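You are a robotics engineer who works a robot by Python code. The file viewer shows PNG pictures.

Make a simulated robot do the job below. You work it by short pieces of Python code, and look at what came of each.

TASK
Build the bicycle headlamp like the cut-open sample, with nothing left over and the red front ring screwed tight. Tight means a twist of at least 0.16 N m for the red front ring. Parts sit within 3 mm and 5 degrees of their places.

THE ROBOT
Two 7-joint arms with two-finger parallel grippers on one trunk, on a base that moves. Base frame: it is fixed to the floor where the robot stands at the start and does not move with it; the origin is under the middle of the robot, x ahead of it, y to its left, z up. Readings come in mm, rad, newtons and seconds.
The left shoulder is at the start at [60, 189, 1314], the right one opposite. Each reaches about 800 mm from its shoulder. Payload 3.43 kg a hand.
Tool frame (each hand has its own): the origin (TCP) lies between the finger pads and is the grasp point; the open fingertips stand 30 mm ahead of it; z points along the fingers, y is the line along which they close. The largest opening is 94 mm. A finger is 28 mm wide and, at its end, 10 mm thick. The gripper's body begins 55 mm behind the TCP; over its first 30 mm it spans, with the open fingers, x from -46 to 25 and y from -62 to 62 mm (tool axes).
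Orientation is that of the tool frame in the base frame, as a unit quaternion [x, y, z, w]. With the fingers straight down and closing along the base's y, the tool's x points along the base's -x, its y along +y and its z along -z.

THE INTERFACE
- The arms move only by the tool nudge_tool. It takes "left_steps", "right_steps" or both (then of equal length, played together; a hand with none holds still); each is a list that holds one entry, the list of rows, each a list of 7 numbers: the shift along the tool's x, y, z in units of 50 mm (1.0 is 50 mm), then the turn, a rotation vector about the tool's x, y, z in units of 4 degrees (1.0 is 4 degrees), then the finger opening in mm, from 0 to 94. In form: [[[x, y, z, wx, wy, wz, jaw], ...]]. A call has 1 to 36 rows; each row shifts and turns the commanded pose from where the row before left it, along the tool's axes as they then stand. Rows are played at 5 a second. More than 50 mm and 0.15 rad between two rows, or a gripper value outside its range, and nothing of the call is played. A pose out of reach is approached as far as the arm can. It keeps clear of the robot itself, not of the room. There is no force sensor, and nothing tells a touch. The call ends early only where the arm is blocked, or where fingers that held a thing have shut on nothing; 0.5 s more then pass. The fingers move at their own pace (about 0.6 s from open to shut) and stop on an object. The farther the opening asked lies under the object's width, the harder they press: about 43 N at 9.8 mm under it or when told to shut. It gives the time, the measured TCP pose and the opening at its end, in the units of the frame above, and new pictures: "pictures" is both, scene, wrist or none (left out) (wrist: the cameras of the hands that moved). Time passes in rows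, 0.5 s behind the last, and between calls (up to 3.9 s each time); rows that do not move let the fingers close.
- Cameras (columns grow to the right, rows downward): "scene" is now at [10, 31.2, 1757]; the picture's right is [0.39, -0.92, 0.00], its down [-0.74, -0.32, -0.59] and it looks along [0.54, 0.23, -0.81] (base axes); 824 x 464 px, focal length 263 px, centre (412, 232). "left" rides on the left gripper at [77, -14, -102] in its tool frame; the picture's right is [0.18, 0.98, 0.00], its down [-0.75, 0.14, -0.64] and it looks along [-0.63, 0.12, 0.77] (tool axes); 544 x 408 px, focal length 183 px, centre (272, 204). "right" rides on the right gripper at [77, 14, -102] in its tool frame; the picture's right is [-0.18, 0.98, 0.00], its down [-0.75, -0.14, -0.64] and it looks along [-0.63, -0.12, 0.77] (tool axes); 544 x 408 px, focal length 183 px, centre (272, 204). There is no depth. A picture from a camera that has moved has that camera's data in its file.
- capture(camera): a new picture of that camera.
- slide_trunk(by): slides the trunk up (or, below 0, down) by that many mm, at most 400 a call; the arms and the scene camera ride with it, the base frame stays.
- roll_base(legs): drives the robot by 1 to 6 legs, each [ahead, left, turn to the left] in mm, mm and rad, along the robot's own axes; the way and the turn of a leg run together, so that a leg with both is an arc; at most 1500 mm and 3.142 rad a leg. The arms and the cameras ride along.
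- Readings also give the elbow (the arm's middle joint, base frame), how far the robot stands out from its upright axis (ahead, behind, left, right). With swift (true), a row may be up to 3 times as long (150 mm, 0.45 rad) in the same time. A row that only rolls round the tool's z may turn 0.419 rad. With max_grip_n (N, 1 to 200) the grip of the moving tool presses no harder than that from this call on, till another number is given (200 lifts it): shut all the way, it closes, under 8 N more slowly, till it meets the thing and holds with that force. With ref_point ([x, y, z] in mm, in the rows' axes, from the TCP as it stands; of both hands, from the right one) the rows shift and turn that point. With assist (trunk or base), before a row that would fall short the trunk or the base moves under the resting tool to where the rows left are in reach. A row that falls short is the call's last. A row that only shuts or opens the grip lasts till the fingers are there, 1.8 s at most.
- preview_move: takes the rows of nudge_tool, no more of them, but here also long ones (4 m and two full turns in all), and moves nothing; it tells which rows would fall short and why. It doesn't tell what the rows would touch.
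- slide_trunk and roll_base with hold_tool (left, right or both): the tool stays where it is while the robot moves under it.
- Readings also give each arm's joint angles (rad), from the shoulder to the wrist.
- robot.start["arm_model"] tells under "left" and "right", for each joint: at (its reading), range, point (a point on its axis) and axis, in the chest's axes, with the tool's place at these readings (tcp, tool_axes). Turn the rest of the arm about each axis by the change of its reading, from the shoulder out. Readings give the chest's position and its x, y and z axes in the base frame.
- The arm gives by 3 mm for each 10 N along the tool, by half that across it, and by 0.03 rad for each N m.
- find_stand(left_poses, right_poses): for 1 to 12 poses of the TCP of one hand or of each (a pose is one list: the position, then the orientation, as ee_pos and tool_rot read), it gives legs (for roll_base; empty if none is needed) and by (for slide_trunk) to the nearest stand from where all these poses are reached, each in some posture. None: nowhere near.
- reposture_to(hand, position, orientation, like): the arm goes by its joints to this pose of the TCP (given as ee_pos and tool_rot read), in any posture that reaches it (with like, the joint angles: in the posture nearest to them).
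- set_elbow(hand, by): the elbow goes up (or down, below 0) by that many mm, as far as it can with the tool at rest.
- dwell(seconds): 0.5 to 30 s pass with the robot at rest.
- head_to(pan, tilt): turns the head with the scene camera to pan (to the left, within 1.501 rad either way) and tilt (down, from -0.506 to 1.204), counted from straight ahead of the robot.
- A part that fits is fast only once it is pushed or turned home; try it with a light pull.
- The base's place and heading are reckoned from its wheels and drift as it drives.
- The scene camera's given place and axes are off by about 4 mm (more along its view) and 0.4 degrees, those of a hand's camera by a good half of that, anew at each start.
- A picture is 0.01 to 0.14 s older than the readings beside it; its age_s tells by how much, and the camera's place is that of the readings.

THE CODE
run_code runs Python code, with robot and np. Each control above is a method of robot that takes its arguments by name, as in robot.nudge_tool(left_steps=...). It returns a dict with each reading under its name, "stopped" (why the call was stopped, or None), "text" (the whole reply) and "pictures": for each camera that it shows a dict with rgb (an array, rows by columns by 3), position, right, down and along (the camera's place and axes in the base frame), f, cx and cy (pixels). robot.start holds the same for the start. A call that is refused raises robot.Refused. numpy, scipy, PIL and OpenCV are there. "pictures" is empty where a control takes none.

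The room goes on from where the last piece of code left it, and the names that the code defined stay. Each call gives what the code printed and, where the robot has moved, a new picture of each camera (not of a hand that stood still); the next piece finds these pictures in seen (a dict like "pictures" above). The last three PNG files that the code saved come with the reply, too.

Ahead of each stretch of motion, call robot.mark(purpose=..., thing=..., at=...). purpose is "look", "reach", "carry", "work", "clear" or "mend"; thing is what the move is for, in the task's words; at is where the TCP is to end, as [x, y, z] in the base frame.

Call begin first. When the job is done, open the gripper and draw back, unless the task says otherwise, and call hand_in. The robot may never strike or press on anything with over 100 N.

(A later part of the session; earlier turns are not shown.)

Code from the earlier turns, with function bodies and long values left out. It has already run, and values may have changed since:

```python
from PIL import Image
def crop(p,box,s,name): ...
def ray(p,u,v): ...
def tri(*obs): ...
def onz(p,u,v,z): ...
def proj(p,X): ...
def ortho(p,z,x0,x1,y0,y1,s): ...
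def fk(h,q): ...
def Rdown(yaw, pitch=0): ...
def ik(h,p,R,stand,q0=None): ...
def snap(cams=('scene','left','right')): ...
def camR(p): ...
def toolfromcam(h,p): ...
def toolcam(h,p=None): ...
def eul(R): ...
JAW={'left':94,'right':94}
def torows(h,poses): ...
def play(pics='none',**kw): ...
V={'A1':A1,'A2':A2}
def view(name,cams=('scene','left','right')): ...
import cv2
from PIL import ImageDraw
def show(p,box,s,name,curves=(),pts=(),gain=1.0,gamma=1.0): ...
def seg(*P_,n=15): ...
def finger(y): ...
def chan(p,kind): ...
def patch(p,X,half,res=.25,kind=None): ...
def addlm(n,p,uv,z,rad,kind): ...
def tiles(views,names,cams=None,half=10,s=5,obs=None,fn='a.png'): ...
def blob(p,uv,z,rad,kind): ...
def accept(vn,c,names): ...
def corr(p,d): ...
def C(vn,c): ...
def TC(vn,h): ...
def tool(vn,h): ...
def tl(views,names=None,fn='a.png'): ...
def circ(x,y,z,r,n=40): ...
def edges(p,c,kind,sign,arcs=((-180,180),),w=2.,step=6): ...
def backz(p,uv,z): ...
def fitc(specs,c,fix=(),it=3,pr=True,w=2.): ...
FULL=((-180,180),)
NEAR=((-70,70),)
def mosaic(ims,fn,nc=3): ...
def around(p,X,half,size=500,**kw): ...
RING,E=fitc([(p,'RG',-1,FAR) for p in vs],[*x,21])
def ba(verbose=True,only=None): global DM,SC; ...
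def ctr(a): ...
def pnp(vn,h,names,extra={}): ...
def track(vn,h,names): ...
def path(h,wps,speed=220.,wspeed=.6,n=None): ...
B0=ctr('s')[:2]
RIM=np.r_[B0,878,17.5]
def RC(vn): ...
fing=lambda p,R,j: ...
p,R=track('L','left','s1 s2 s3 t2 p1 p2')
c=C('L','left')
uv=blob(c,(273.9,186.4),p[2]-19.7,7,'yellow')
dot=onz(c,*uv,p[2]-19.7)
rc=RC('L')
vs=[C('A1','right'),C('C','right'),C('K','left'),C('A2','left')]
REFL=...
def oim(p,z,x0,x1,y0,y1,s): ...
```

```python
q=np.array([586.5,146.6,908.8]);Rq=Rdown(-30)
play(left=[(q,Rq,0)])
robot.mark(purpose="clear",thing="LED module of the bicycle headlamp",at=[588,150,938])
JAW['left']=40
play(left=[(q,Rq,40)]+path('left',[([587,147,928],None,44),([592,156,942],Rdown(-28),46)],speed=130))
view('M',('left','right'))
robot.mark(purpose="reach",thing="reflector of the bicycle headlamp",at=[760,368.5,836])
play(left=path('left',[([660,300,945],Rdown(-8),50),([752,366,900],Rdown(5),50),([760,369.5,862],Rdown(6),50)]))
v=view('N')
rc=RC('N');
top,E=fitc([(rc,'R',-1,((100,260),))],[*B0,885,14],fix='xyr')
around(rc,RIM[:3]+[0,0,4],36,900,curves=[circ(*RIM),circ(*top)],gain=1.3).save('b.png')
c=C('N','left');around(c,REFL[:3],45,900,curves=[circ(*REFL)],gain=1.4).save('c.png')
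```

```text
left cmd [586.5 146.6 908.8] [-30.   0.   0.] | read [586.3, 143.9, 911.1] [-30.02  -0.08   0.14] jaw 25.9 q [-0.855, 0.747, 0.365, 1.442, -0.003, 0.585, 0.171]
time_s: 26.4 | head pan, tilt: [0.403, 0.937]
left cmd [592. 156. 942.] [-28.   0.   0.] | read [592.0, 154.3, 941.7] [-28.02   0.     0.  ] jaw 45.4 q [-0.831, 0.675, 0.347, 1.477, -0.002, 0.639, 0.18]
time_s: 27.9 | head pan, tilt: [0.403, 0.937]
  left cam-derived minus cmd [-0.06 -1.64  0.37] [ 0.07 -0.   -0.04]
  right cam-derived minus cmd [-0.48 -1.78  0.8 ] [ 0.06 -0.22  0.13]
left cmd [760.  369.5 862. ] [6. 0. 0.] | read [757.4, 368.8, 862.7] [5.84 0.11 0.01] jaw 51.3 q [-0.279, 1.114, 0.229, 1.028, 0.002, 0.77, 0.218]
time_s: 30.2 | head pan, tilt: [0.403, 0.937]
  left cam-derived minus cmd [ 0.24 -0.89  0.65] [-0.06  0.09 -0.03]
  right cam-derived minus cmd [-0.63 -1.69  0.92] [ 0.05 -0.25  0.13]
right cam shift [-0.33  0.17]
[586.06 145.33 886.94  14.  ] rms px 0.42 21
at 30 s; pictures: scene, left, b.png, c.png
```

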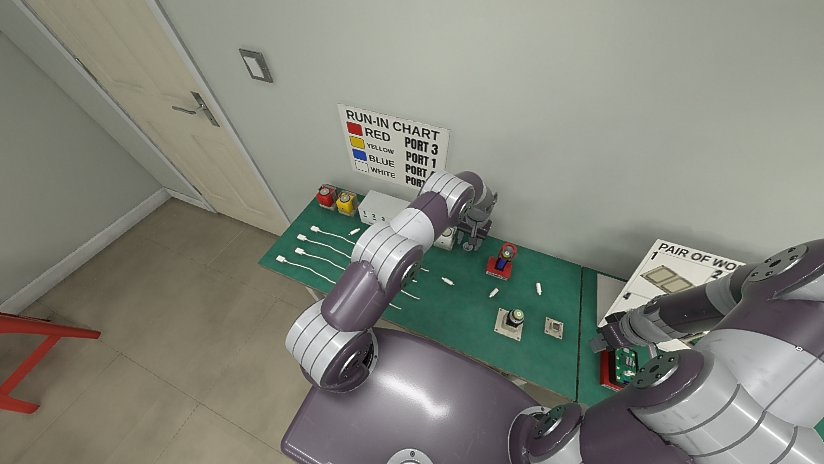

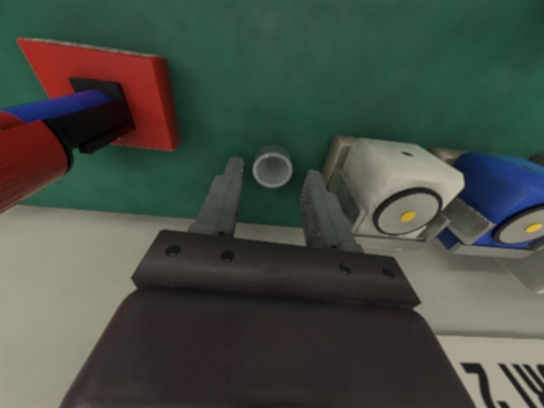

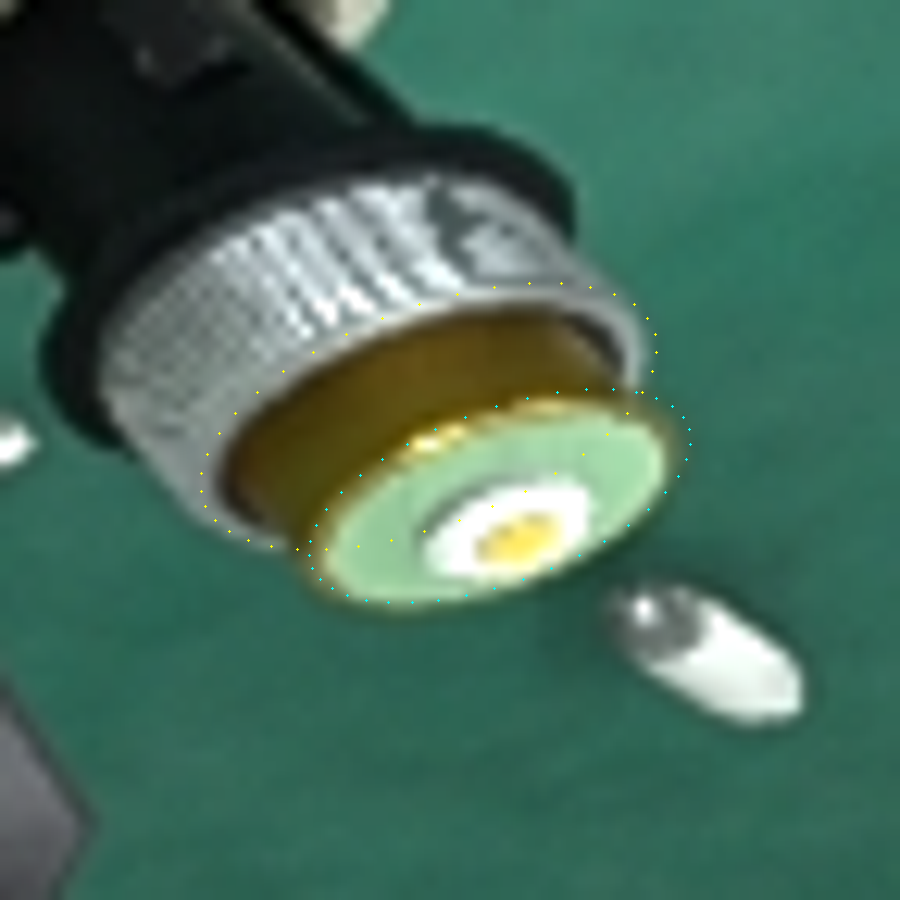

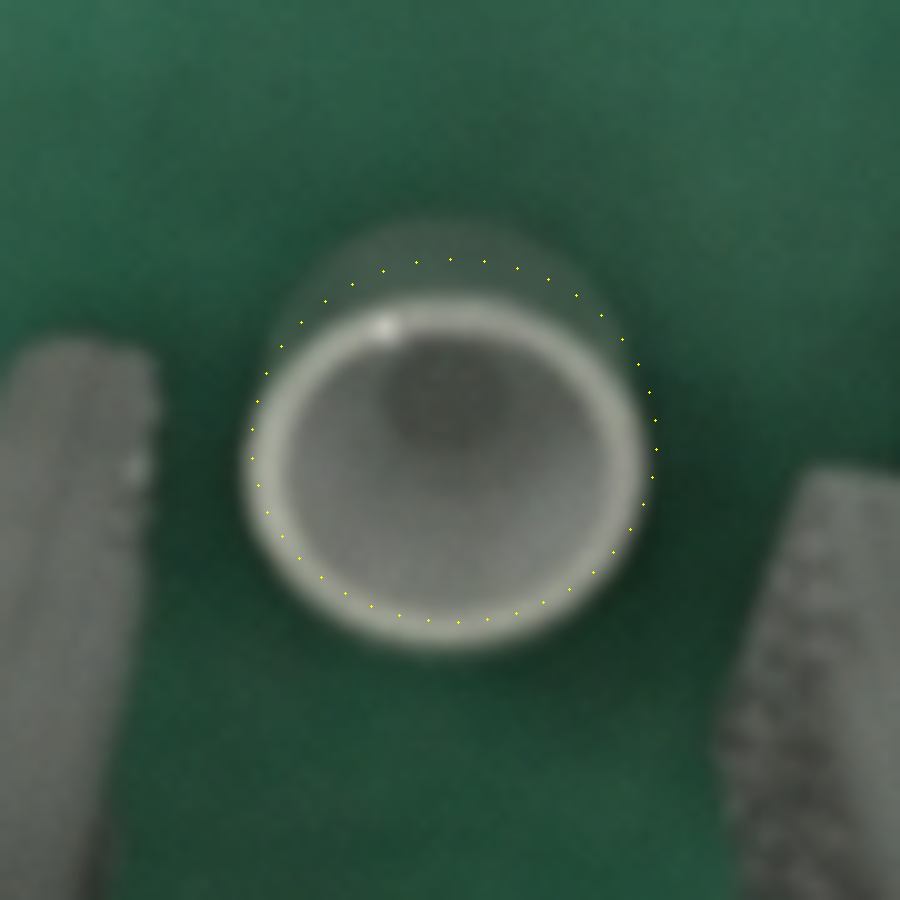

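```python
track('M','left','s1 s2 s3 p1 p2')
cM=C('M','left');uM=blob(cM,proj(cM,[*B0,890]),890,7,'yellow');uR=blob(rc,proj(rc,[*B0,890]),890,7,'yellow')
DOT,e=tri((cM,*uM),(rc,*uR));print('seated LED dot',DOT,e)
cC=C('C','right');cK=C('K','left');cL=C('L','left');cA=C('A1','right');cS=C('B','scene')
sd,e=tri((cC,384+838/8,170+787/8),(cA,220+378/14,175+636/14));print(sd,e)
ob=[(q,*blob(q,proj(q,sd),sd[2],6,'yellow')) for q in (cC,cA,cS)]
sd,e=tri(*ob);print('sample dot',sd,e)
p,R=track('N','left','wl bl');cN=C('N','left')
vs=[cA,cC,cK,cN]
RIN,E=fitc([(q,'white',1,FULL) for q in vs],[761.5,368.3,817.5,15],w=2)
ROUT,E=fitc([(cN,'white',-1,FULL)],[*RIN[:3],17.5],fix='z')
RB,E=fitc([(cN,'RG',-1,NEAR)],[*ROUT[:2],799,17],fix='xyr',w=3)
mosaic([around(q,RIN[:3]-[0,0,9],h,400,curves=[circ(*RIN),circ(*RB)],gain=1.4) for q,h in zip(vs,(12,28,28,28))],'c.png',4)
dz=sd[2]-DOT[2]
im=show(cC,(384,170,544,310),9,'a.png',gain=1.4,curves=[circ(*sd[:2],878+dz,17.5),circ(*sd[:2],886.5+dz,14),circ(*sd[:2],863+dz,21),circ(*sd[:2],908+dz,21)])
show(cC,(374,10,524,130),7,'b.png',gain=1.4,curves=[circ(*B0,878,17.5),circ(*B0,872.5,14.3),circ(*B0,863,21),circ(*B0,863,17.8)])
```

```text
M left tool [591.43 155.16 941.51] [-27.95   0.07   0.09] minus cmd [-0.57 -0.84 -0.49] d [ 0.42 -1.04  0.2   0.57  1.54 -0.78] {'s1': 0.2, 's2': 0.2, 's3': 0.2, 'p1': 0.8, 'p2': 0.3}
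seated LED dot [586.67 145.53 890.88] [0.2, 0.2]
[740.98 242.56 909.02] [0.1, 0.1]
sample dot [741.11 243.16 909.08] [0.2, 0.2, 0.2]
N left tool [758.03 368.22 863.1 ] [ 6.05  0.11 -0.06] minus cmd [-1.97 -1.28  1.1 ] d [ 0.15 -1.39 -1.78  0.27  0.85 -1.06] {'wl': 0.1, 'bl': 0.1}
[760.54 368.49 815.43  14.22] rms px 0.56 222
[761.06 368.47 815.43  17.98] rms px 0.24 60
[761.06 368.47 795.29  17.  ] rms px 0.51 23
at 30 s; pictures: c.png, a.png, b.png
```

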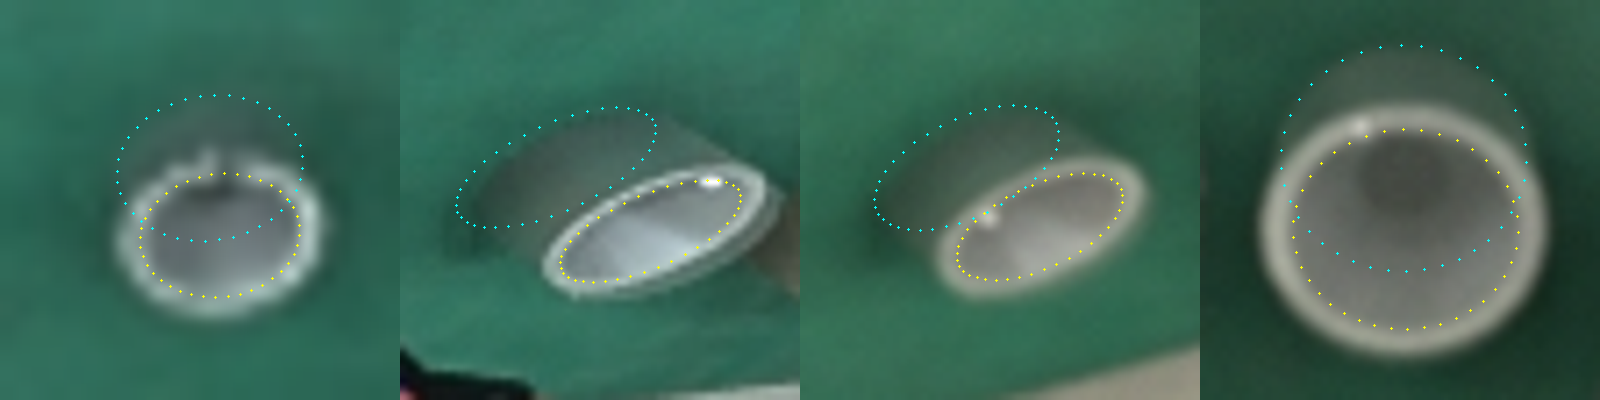

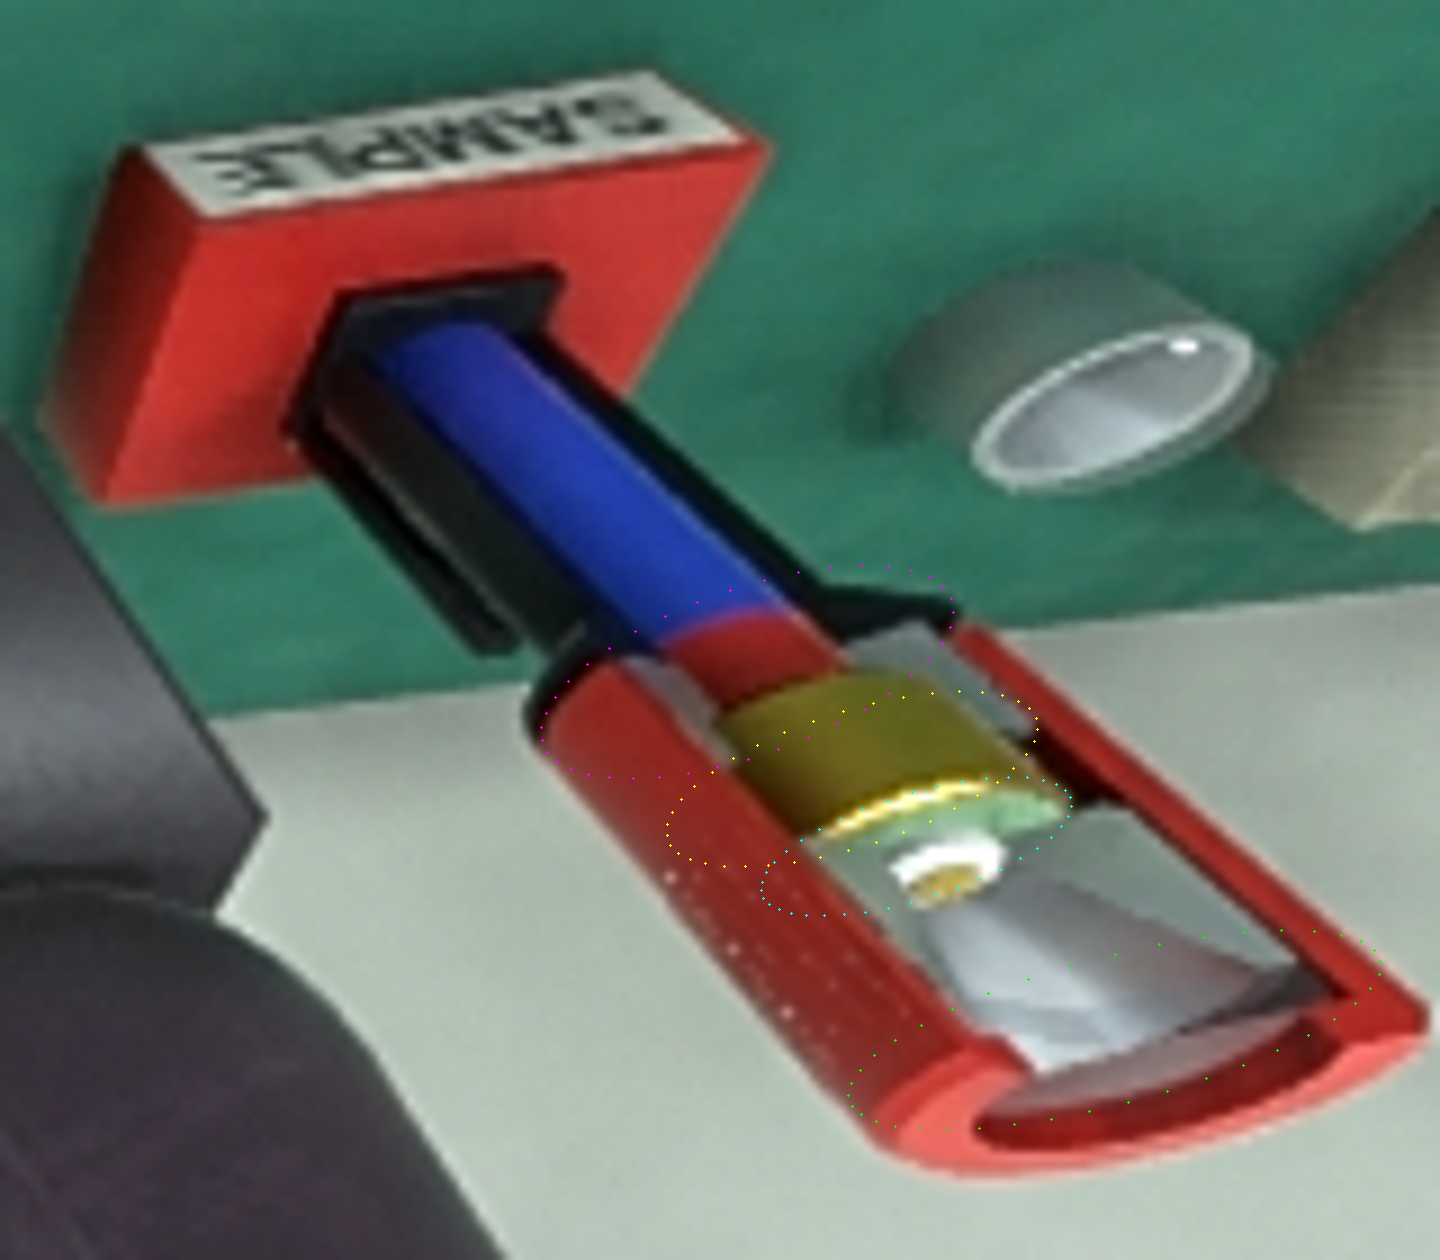

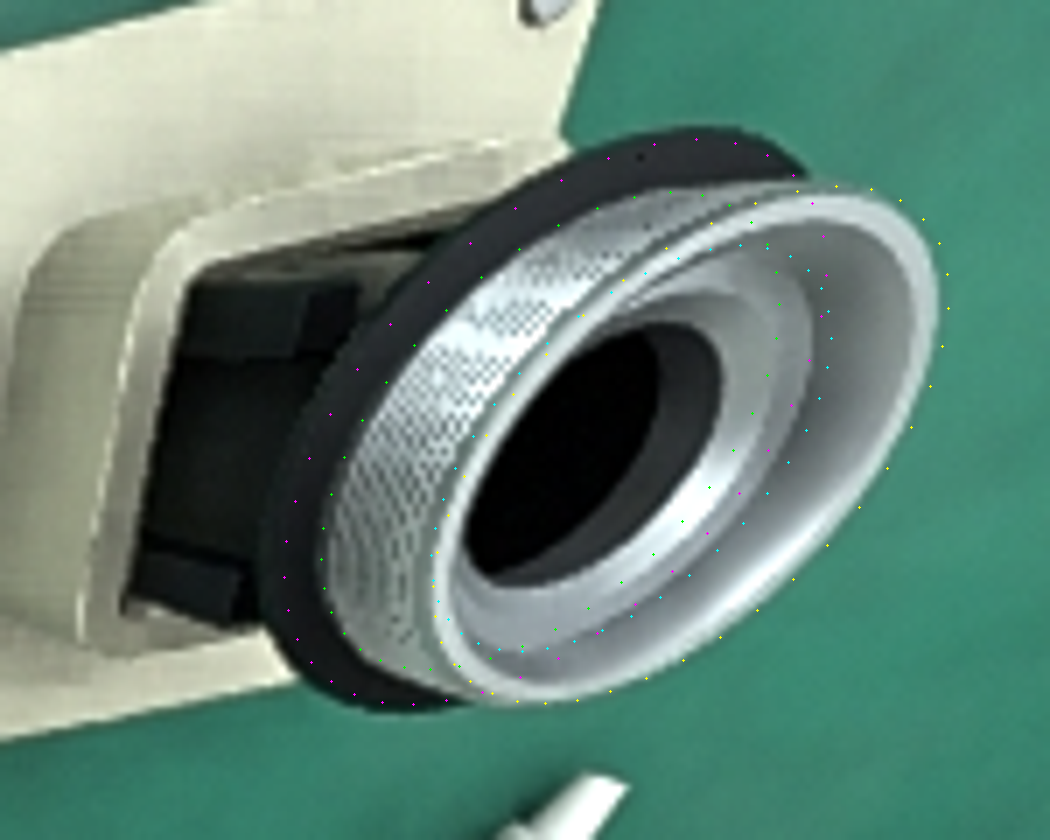

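```python
ps=path('left',[([762.5,369.7,852],None,47),([762.7,369.7,834.3],None,46)],speed=60)
play(left=ps+[(ps[-1][0],ps[-1][1],0)],max_grip_n=20)
v=view('O',('left',));p,R=track('O','left','wl')
c=C('O','left');t=TC('O','left')
a,E=fitc([(c,'white',1,((-60,60),(120,240)))],[*p[:2],815.43,14.6],fix='z')
b,E2=fitc([(c,'white',-1,((-45,45),(135,225)))],[*p[:2],815.43,17.9],fix='z')
print('in tool',R.T@(a[:3]-p),R.T@(b[:3]-p))
around(c,a[:3],45,900,curves=[circ(*a),circ(*b)],pts=[E,E2],gain=1.5).save('c.png')
```

```text
left cmd [762.7 369.7 834.3] [6. 0. 0.] | read [761.3, 369.0, 834.4] [ 6.07 -0.12  0.11] jaw 33.5 q [-0.279, 1.199, 0.222, 0.963, -0.002, 0.752, 0.222]
time_s: 32.8 | head pan, tilt: [0.403, 0.937]
  left cam-derived minus cmd [ 1.45 -1.78  1.  ] [ 0.11 -0.12 -0.11]
O left tool [761.78 368.98 834.46] [ 5.92 -0.12  0.1 ] minus cmd [-0.92 -0.72  0.16] d [ 1.63 -2.02 -0.63  0.2   0.39 -0.29] {'wl': 0.0}
[761.21 369.42 815.43  14.52] rms px 0.21 34
[761.3  369.14 815.43  17.71] rms px 0.2 30
in tool [ 0.57  0.47 19.03] [ 0.5   0.17 19.03]
at 33 s; pictures: scene, left, c.png
```

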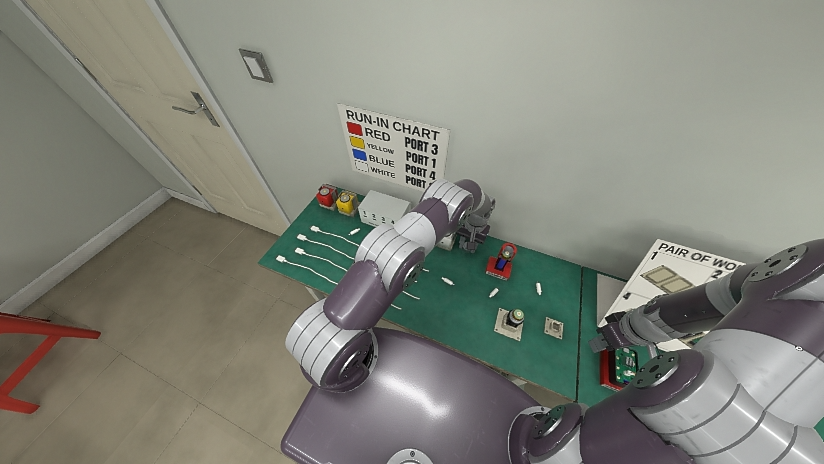

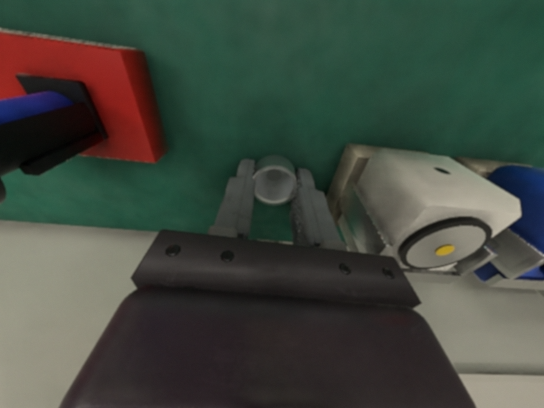

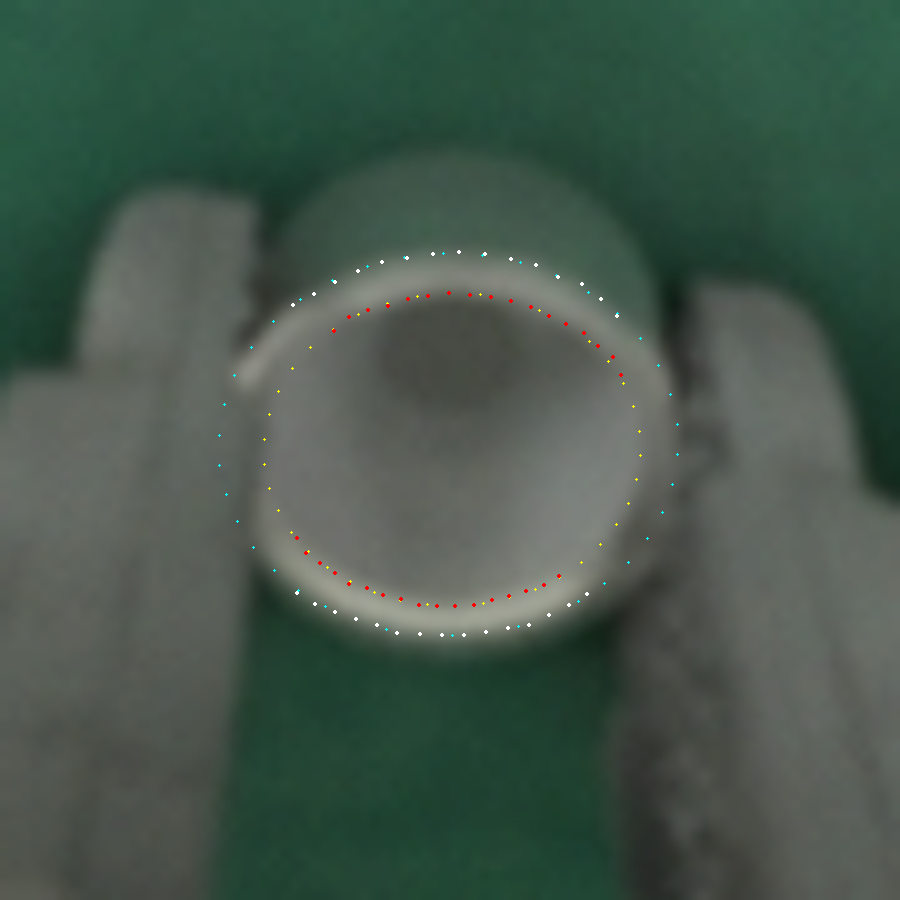

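```python
robot.mark(purpose="carry",thing="reflector of the bicycle headlamp",at=[586.5,145.5,923])
play(left=path('left',[([761,369.5,872],None,None),([665,305,948],Rdown(-10),None),([592,160,948],Rdown(-29),None),([587.5,146.3,931.5],Rdown(-30),None)]))
v=view('P',('left','right'));p,R=track('P','left','s1 s2 s3 t2 p1 p2')
c=C('P','left');rc=RC('P')
a,E=fitc([(c,'white',1,((-60,60),(120,240)))],[*p[:2],p[2]-19,14.6],fix='z')
b,E2=fitc([(c,'white',-1,((-45,45),(135,225)))],[*p[:2],p[2]-19,17.9],fix='z')
print('in tool',R.T@(a[:3]-p),R.T@(b[:3]-p));g=p+R@[.5,.3,19];print(g,DOT)
around(rc,RIM[:3]+[0,0,18],48,1100,curves=[circ(*DOT[:2],886.7,14),circ(*g,17.4),circ(*g[:2],g[2]-17,17.4)],gain=1.3).save('b.png')
around(c,RIM[:3]+[0,0,18],40,900,curves=[circ(*RIM),circ(*DOT,3,12),circ(*g[:2],g[2]-14,6.7,20)],gain=1.4).save('c.png')
```

```text
left cmd [587.5 146.3 931.5] [-30.   0.   0.] | read [586.9, 145.1, 931.0] [-30.13   0.     0.  ] jaw 33.5 q [-0.853, 0.689, 0.382, 1.435, -0.005, 0.634, 0.169]
time_s: 35.3 | head pan, tilt: [0.401, 0.937]
  left cam-derived minus cmd [ 0.09 -2.76  0.94] [ 0.09 -0.06 -0.01]
  right cam-derived minus cmd [-0.48 -2.23  0.34] [ 0.06 -0.08  0.07]
P left tool [586.66 145.59 931.97] [-30.01   0.     0.1 ] minus cmd [-0.84 -0.71  0.47] d [ 1.63 -1.46 -0.64  0.31 -0.1  -0.11] {'s1': 0.3, 's2': 0.1, 's3': 0.3, 't2': 3.5, 'p1': 0.3, 'p2': 0.3}
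right cam shift [-0.26  0.17]
[586.22 146.32 912.97  14.59] rms px 0.29 38
[586.45 146.02 912.97  17.65] rms px 0.23 30
in tool [ 0.75  0.38 19.  ] [ 0.4   0.23 19.  ]
[586.39 146.12 912.97] [586.67 145.53 890.88]
at 35 s; pictures: scene, left, b.png, c.png
```

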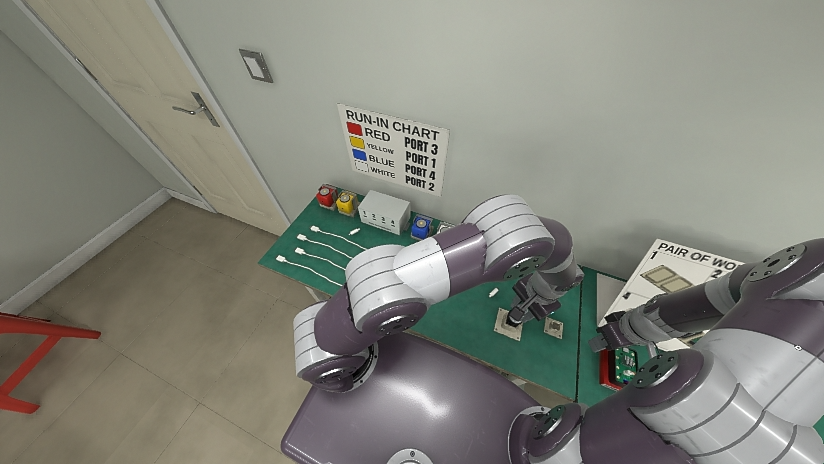

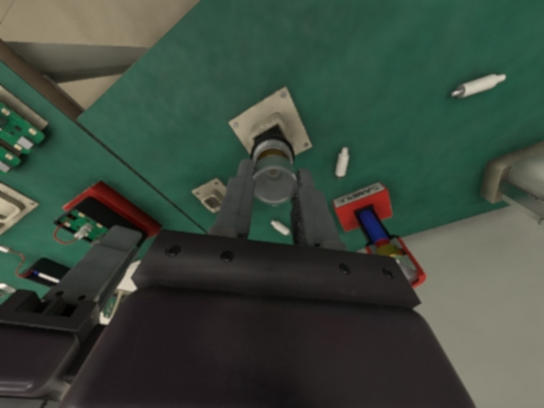

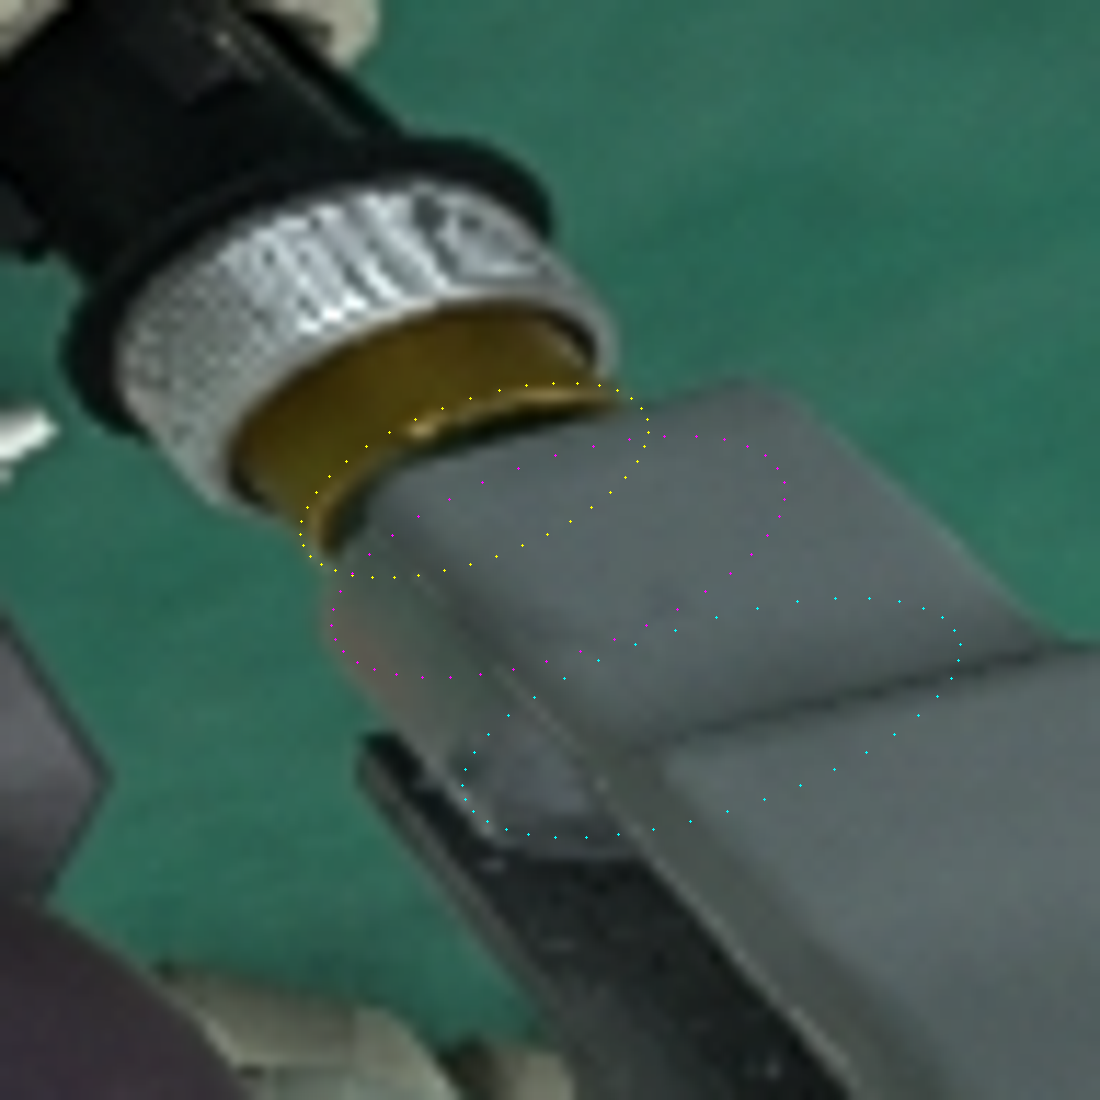

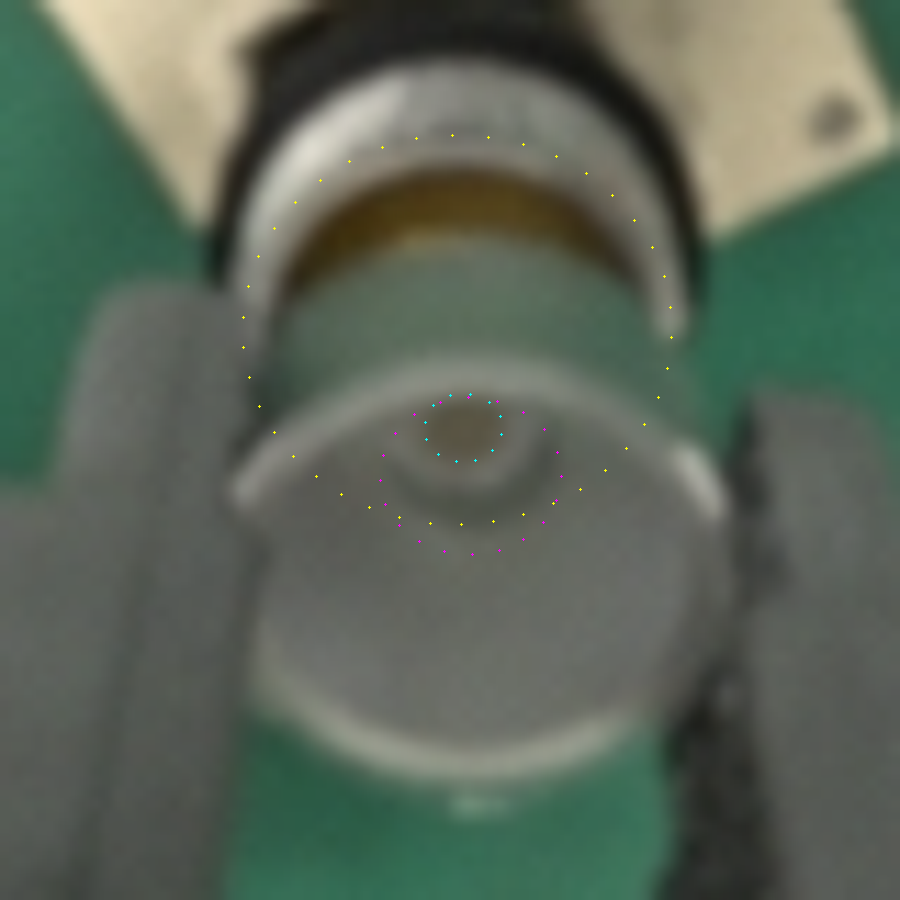

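```python
play(left=path('left',[([587.2,145.8,927.5],None,None),([587.2,145.8,921.7],None,None)],speed=22))
v=view('Q',('left','right'));p,R=track('Q','left','s1 s2 s3 p1 p2')
c=C('Q','left');rc=RC('Q')
a,E=fitc([(c,'white',1,((-60,60),(120,240)))],[*p[:2],p[2]-19,14.6],fix='z')
b,E2=fitc([(c,'white',-1,((-45,45),(135,225)))],[*p[:2],p[2]-19,17.9],fix='z')
print('in tool',R.T@(a[:3]-p),R.T@(b[:3]-p));g=p+R@[.5,.3,19];print(g,DOT)
around(rc,RIM[:3]+[0,0,14],44,1000,curves=[circ(*DOT[:2],886.7,17.4),circ(*g,17.4)],gain=1.3).save('b.png')
around(c,RIM[:3]+[0,0,18],35,900,gain=1.6).save('c.png')
```

```text
left cmd [587.2 145.8 921.7] [-30.   0.   0.] | read [587.9, 143.4, 923.7] [-30.13  -0.03  -0.11] jaw 33.7 q [-0.855, 0.707, 0.386, 1.422, -0.003, 0.623, 0.171]
time_s: 36.2 | head pan, tilt: [0.403, 0.937]
  left cam-derived minus cmd [ 1.07 -2.36  3.35] [ 0.05 -0.14 -0.12]
  right cam-derived minus cmd [-0.92 -2.04  0.48] [ 0.06 -0.11  0.07]
Q left tool [587.04 144.85 925.02] [-30.01  -0.04   0.13] minus cmd [-0.16 -0.95  3.32] d [ 0.71 -1.16 -1.02  0.89  1.68 -1.2 ] {'s1': 0.2, 's2': 0.0, 's3': 0.2, 'p1': 0.5, 'p2': 0.3}
right cam shift [-0.82  0.31]
[586.56 145.5  906.02  14.63] rms px 0.22 38
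[586.85 145.43 906.02  17.71] rms px 0.22 30
in tool [ 0.75  0.27 19.  ] [ 0.47  0.37 19.  ]
[586.79 145.39 906.02] [586.67 145.53 890.88]
at 36 s; pictures: scene, left, b.png, c.png
```

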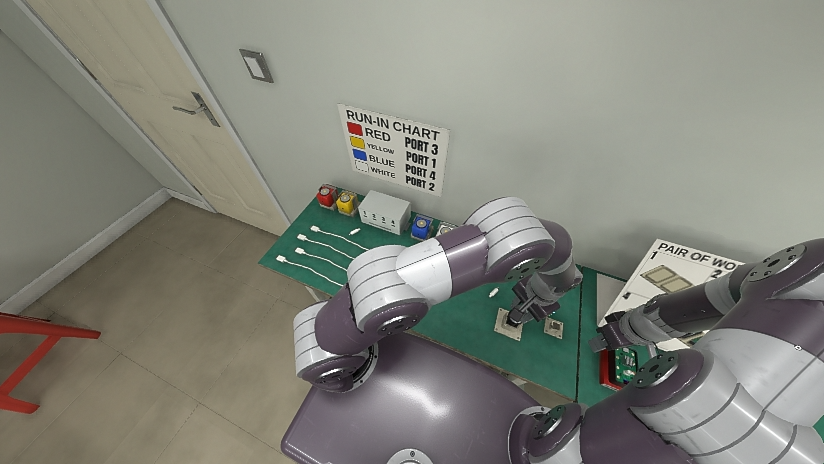

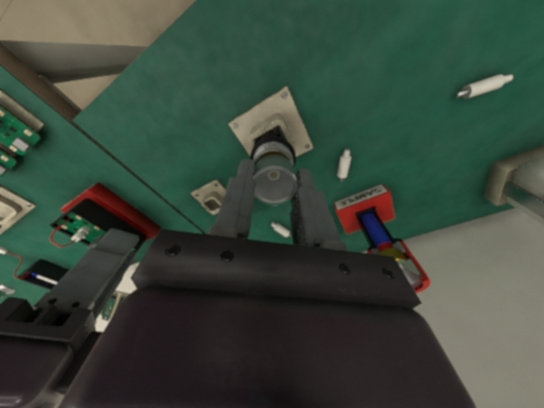

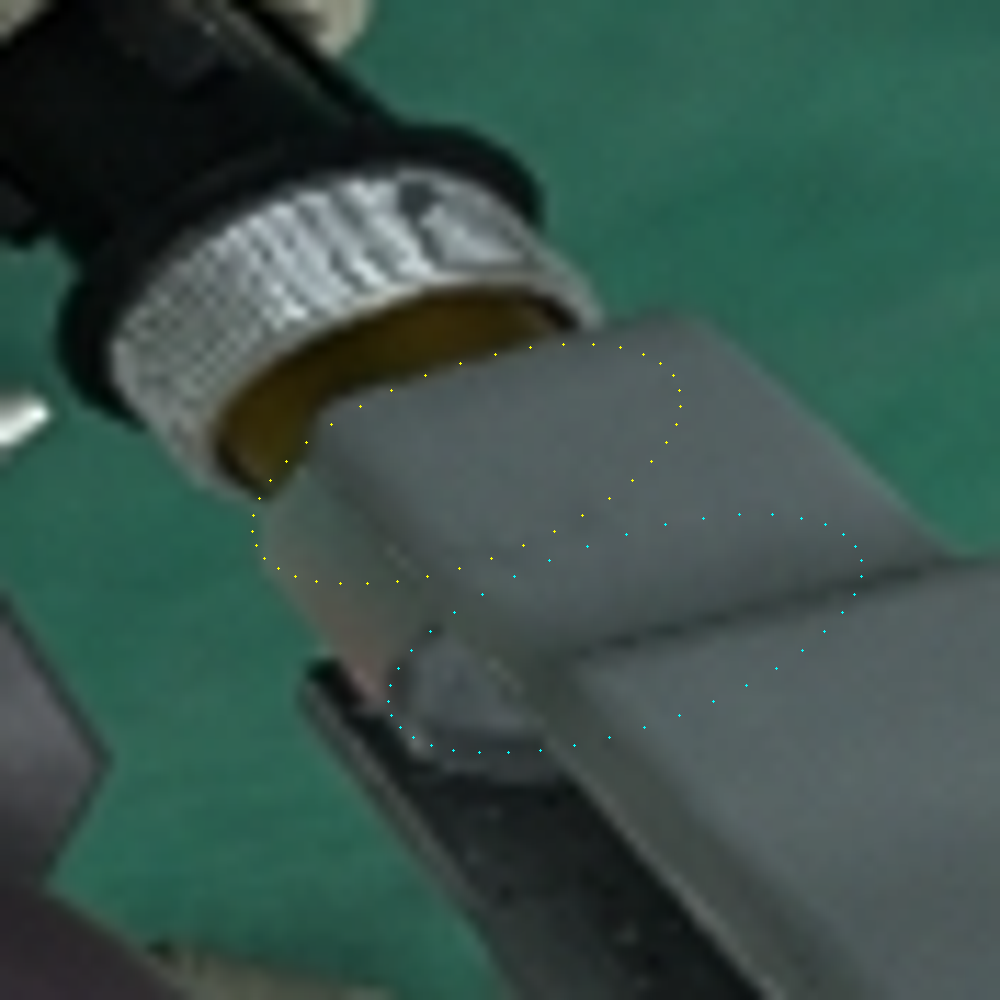

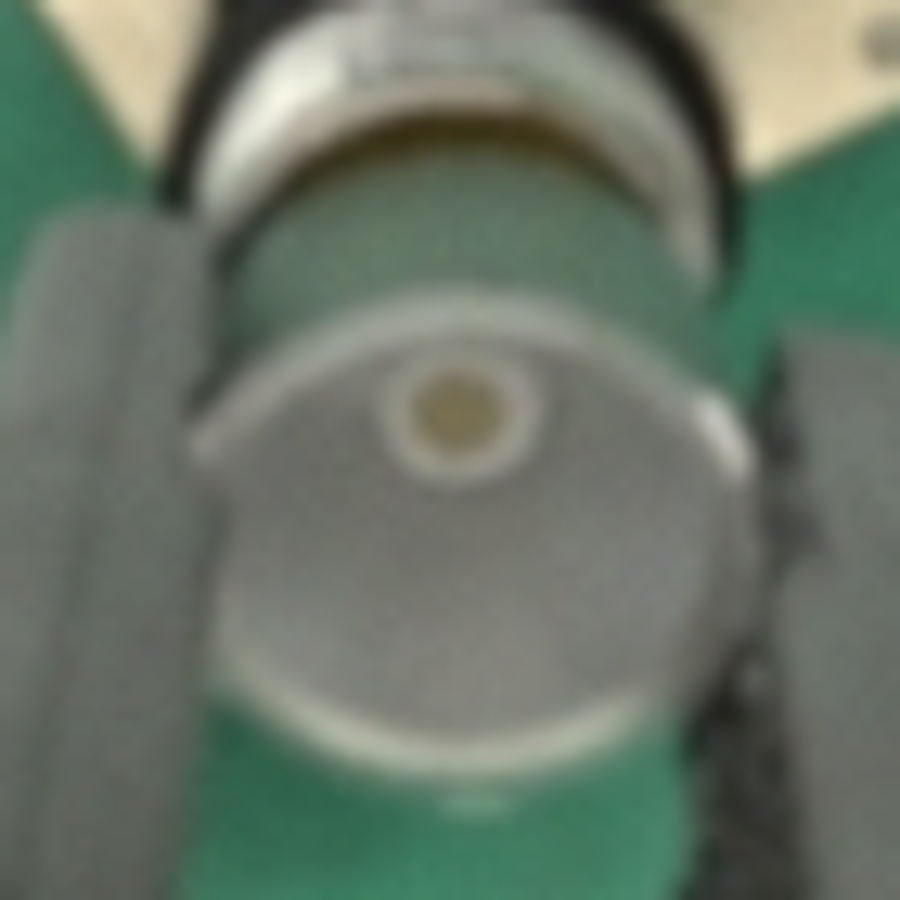

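```python
nrm=np.array([np.cos(np.radians(9.8)),np.sin(np.radians(9.8)),0]);tg=np.array([-nrm[1],nrm[0],0])
for n,(u,v_) in dict(ringbot=(968,622),threadbot=(922,622),rim=(1038,725),reflbot=(1122,808),conerim=(1300,962),lens=(1325,992),lip=(1347,993),ringtop=(1430,1020)).items():
    o,d=ray(cC,384+u/9,170+v_/9);X=o+d*((sd-o)@nrm)/(d@nrm);print(n,round((X-sd)@tg,1),round(X[2]-dz,1))
tO=toolcam('left');
for vn in ('O','P','Q'):
    c=C(vn,'left');p,R=tool(vn,'left');g=p+R@[.5,.3,36]
    bb,E=fitc([(c,'white',-1,((-40,40),))],[*g,17.5],fix='xyr',w=2.5,pr=False);print(vn,bb,p[2]-bb[2],len(E[0]))
bb,E=fitc([(rc,'white',-1,((40,100),))],[586.79,145.39,887.5,17.5],fix='xyr',w=2)
tt,E2=fitc([(rc,'white',-1,((120,160),))],[586.79,145.39,908.5,17.3],fix='xyr',w=2)
around(rc,RIM[:3]+[0,0,14],44,1000,curves=[circ(*bb),circ(*tt)],pts=[E,E2],gain=1.6).save('b.png')
```

```text
ringbot 28.8 858.6
threadbot 24.3 857.9
rim 24.0 873.1
reflbot 23.0 884.1
conerim 23.2 902.3
lens 22.5 905.4
lip 24.2 905.7
ringtop 28.3 908.9
O [761.32 369.3  798.3   17.5 ] 36.16127851528506 14
P [586.4  146.15 895.11  17.5 ] 36.857468838162276 14
Q [586.82 145.42 888.42  17.5 ] 36.59487039189969 14
[586.79 145.39 888.1   17.5 ] rms px 0.28 10
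[586.79 145.39 909.35  17.3 ] rms px 0.23 6
at 36 s; pictures: b.png
```

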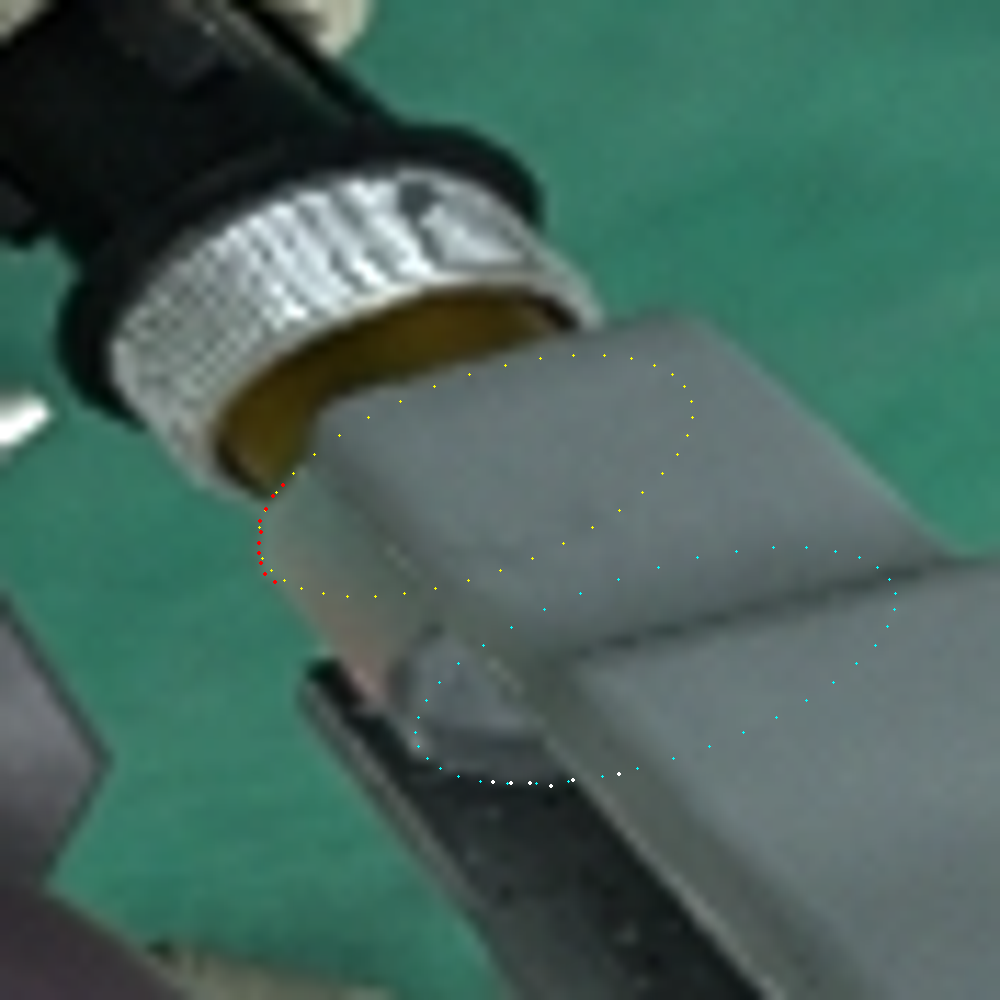

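```python
robot.mark(purpose="clear",thing="reflector of the bicycle headlamp",at=[588,160,962])
q=np.array([587.2,145.8,924.]);JAW['left']=48
play(left=[(q,Rdown(-30),33),(q,Rdown(-30),48)]+path('left',[([587.2,146.5,948],None,52),([588,160,962],Rdown(-27),56)],speed=130))
view('R',('left','right'))
robot.mark(purpose="reach",thing="red front ring",at=[586,517,850])
play(left=path('left',[([587,470,925],Rdown(40),60),([586.3,518,886],Rdown(50),60)]))
v=view('S');rc=RC('S')
tt,E2=fitc([(rc,'white',-1,((110,250),))],[586.7,145.5,909.3,17.3],fix='yz',w=2)
bb,E=fitc([(rc,'white',-1,((-90,90),))],[586.7,145.5,888.2,17.5],fix='yr',w=2)
around(rc,RIM[:3]+[0,0,14],44,1000,curves=[circ(*bb),circ(*tt)],gain=1.4).save('b.png')
tl([('S','left')],'p1 p2 p4 wl bl')
c=C('S','left');around(c,RING[:3],45,900,curves=[circ(*RING)],gain=1.4).save('c.png')
```

```text
left cmd [588. 160. 962.] [-27.   0.   0.] | read [588.7, 157.3, 961.2] [-27.07   0.11  -0.03] jaw 56.7 q [-0.829, 0.606, 0.375, 1.487, -0.002, 0.672, 0.195]
time_s: 37.8 | head pan, tilt: [0.403, 0.937]
  left cam-derived minus cmd [ 0.94 -1.35 -0.08] [ 0.01 -0.02 -0.13]
  right cam-derived minus cmd [-0.48 -2.49  0.26] [ 0.09 -0.08  0.06]
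left cmd [586.3 518.  886. ] [50.  0.  0.] | read [587.1, 516.7, 885.5] [50.16  0.15 -0.06] jaw 59.6 q [0.089, 0.538, 0.59, 1.709, 0.01, 0.305, 0.614]
time_s: 40.9 | head pan, tilt: [0.403, 0.937]
  left cam-derived minus cmd [ 1.51 -1.07  0.78] [-0.12  0.11  0.34]
  right cam-derived minus cmd [-0.82 -1.77  0.67] [ 0.04 -0.12  0.07]
right cam shift [-0.8   0.05]
[587.96 145.5  909.3   16.22] rms px 0.41 23
[587.35 145.5  888.4   17.5 ] rms px 0.23 27
at 41 s; pictures: scene, left, b.png, a.png, c.png
```

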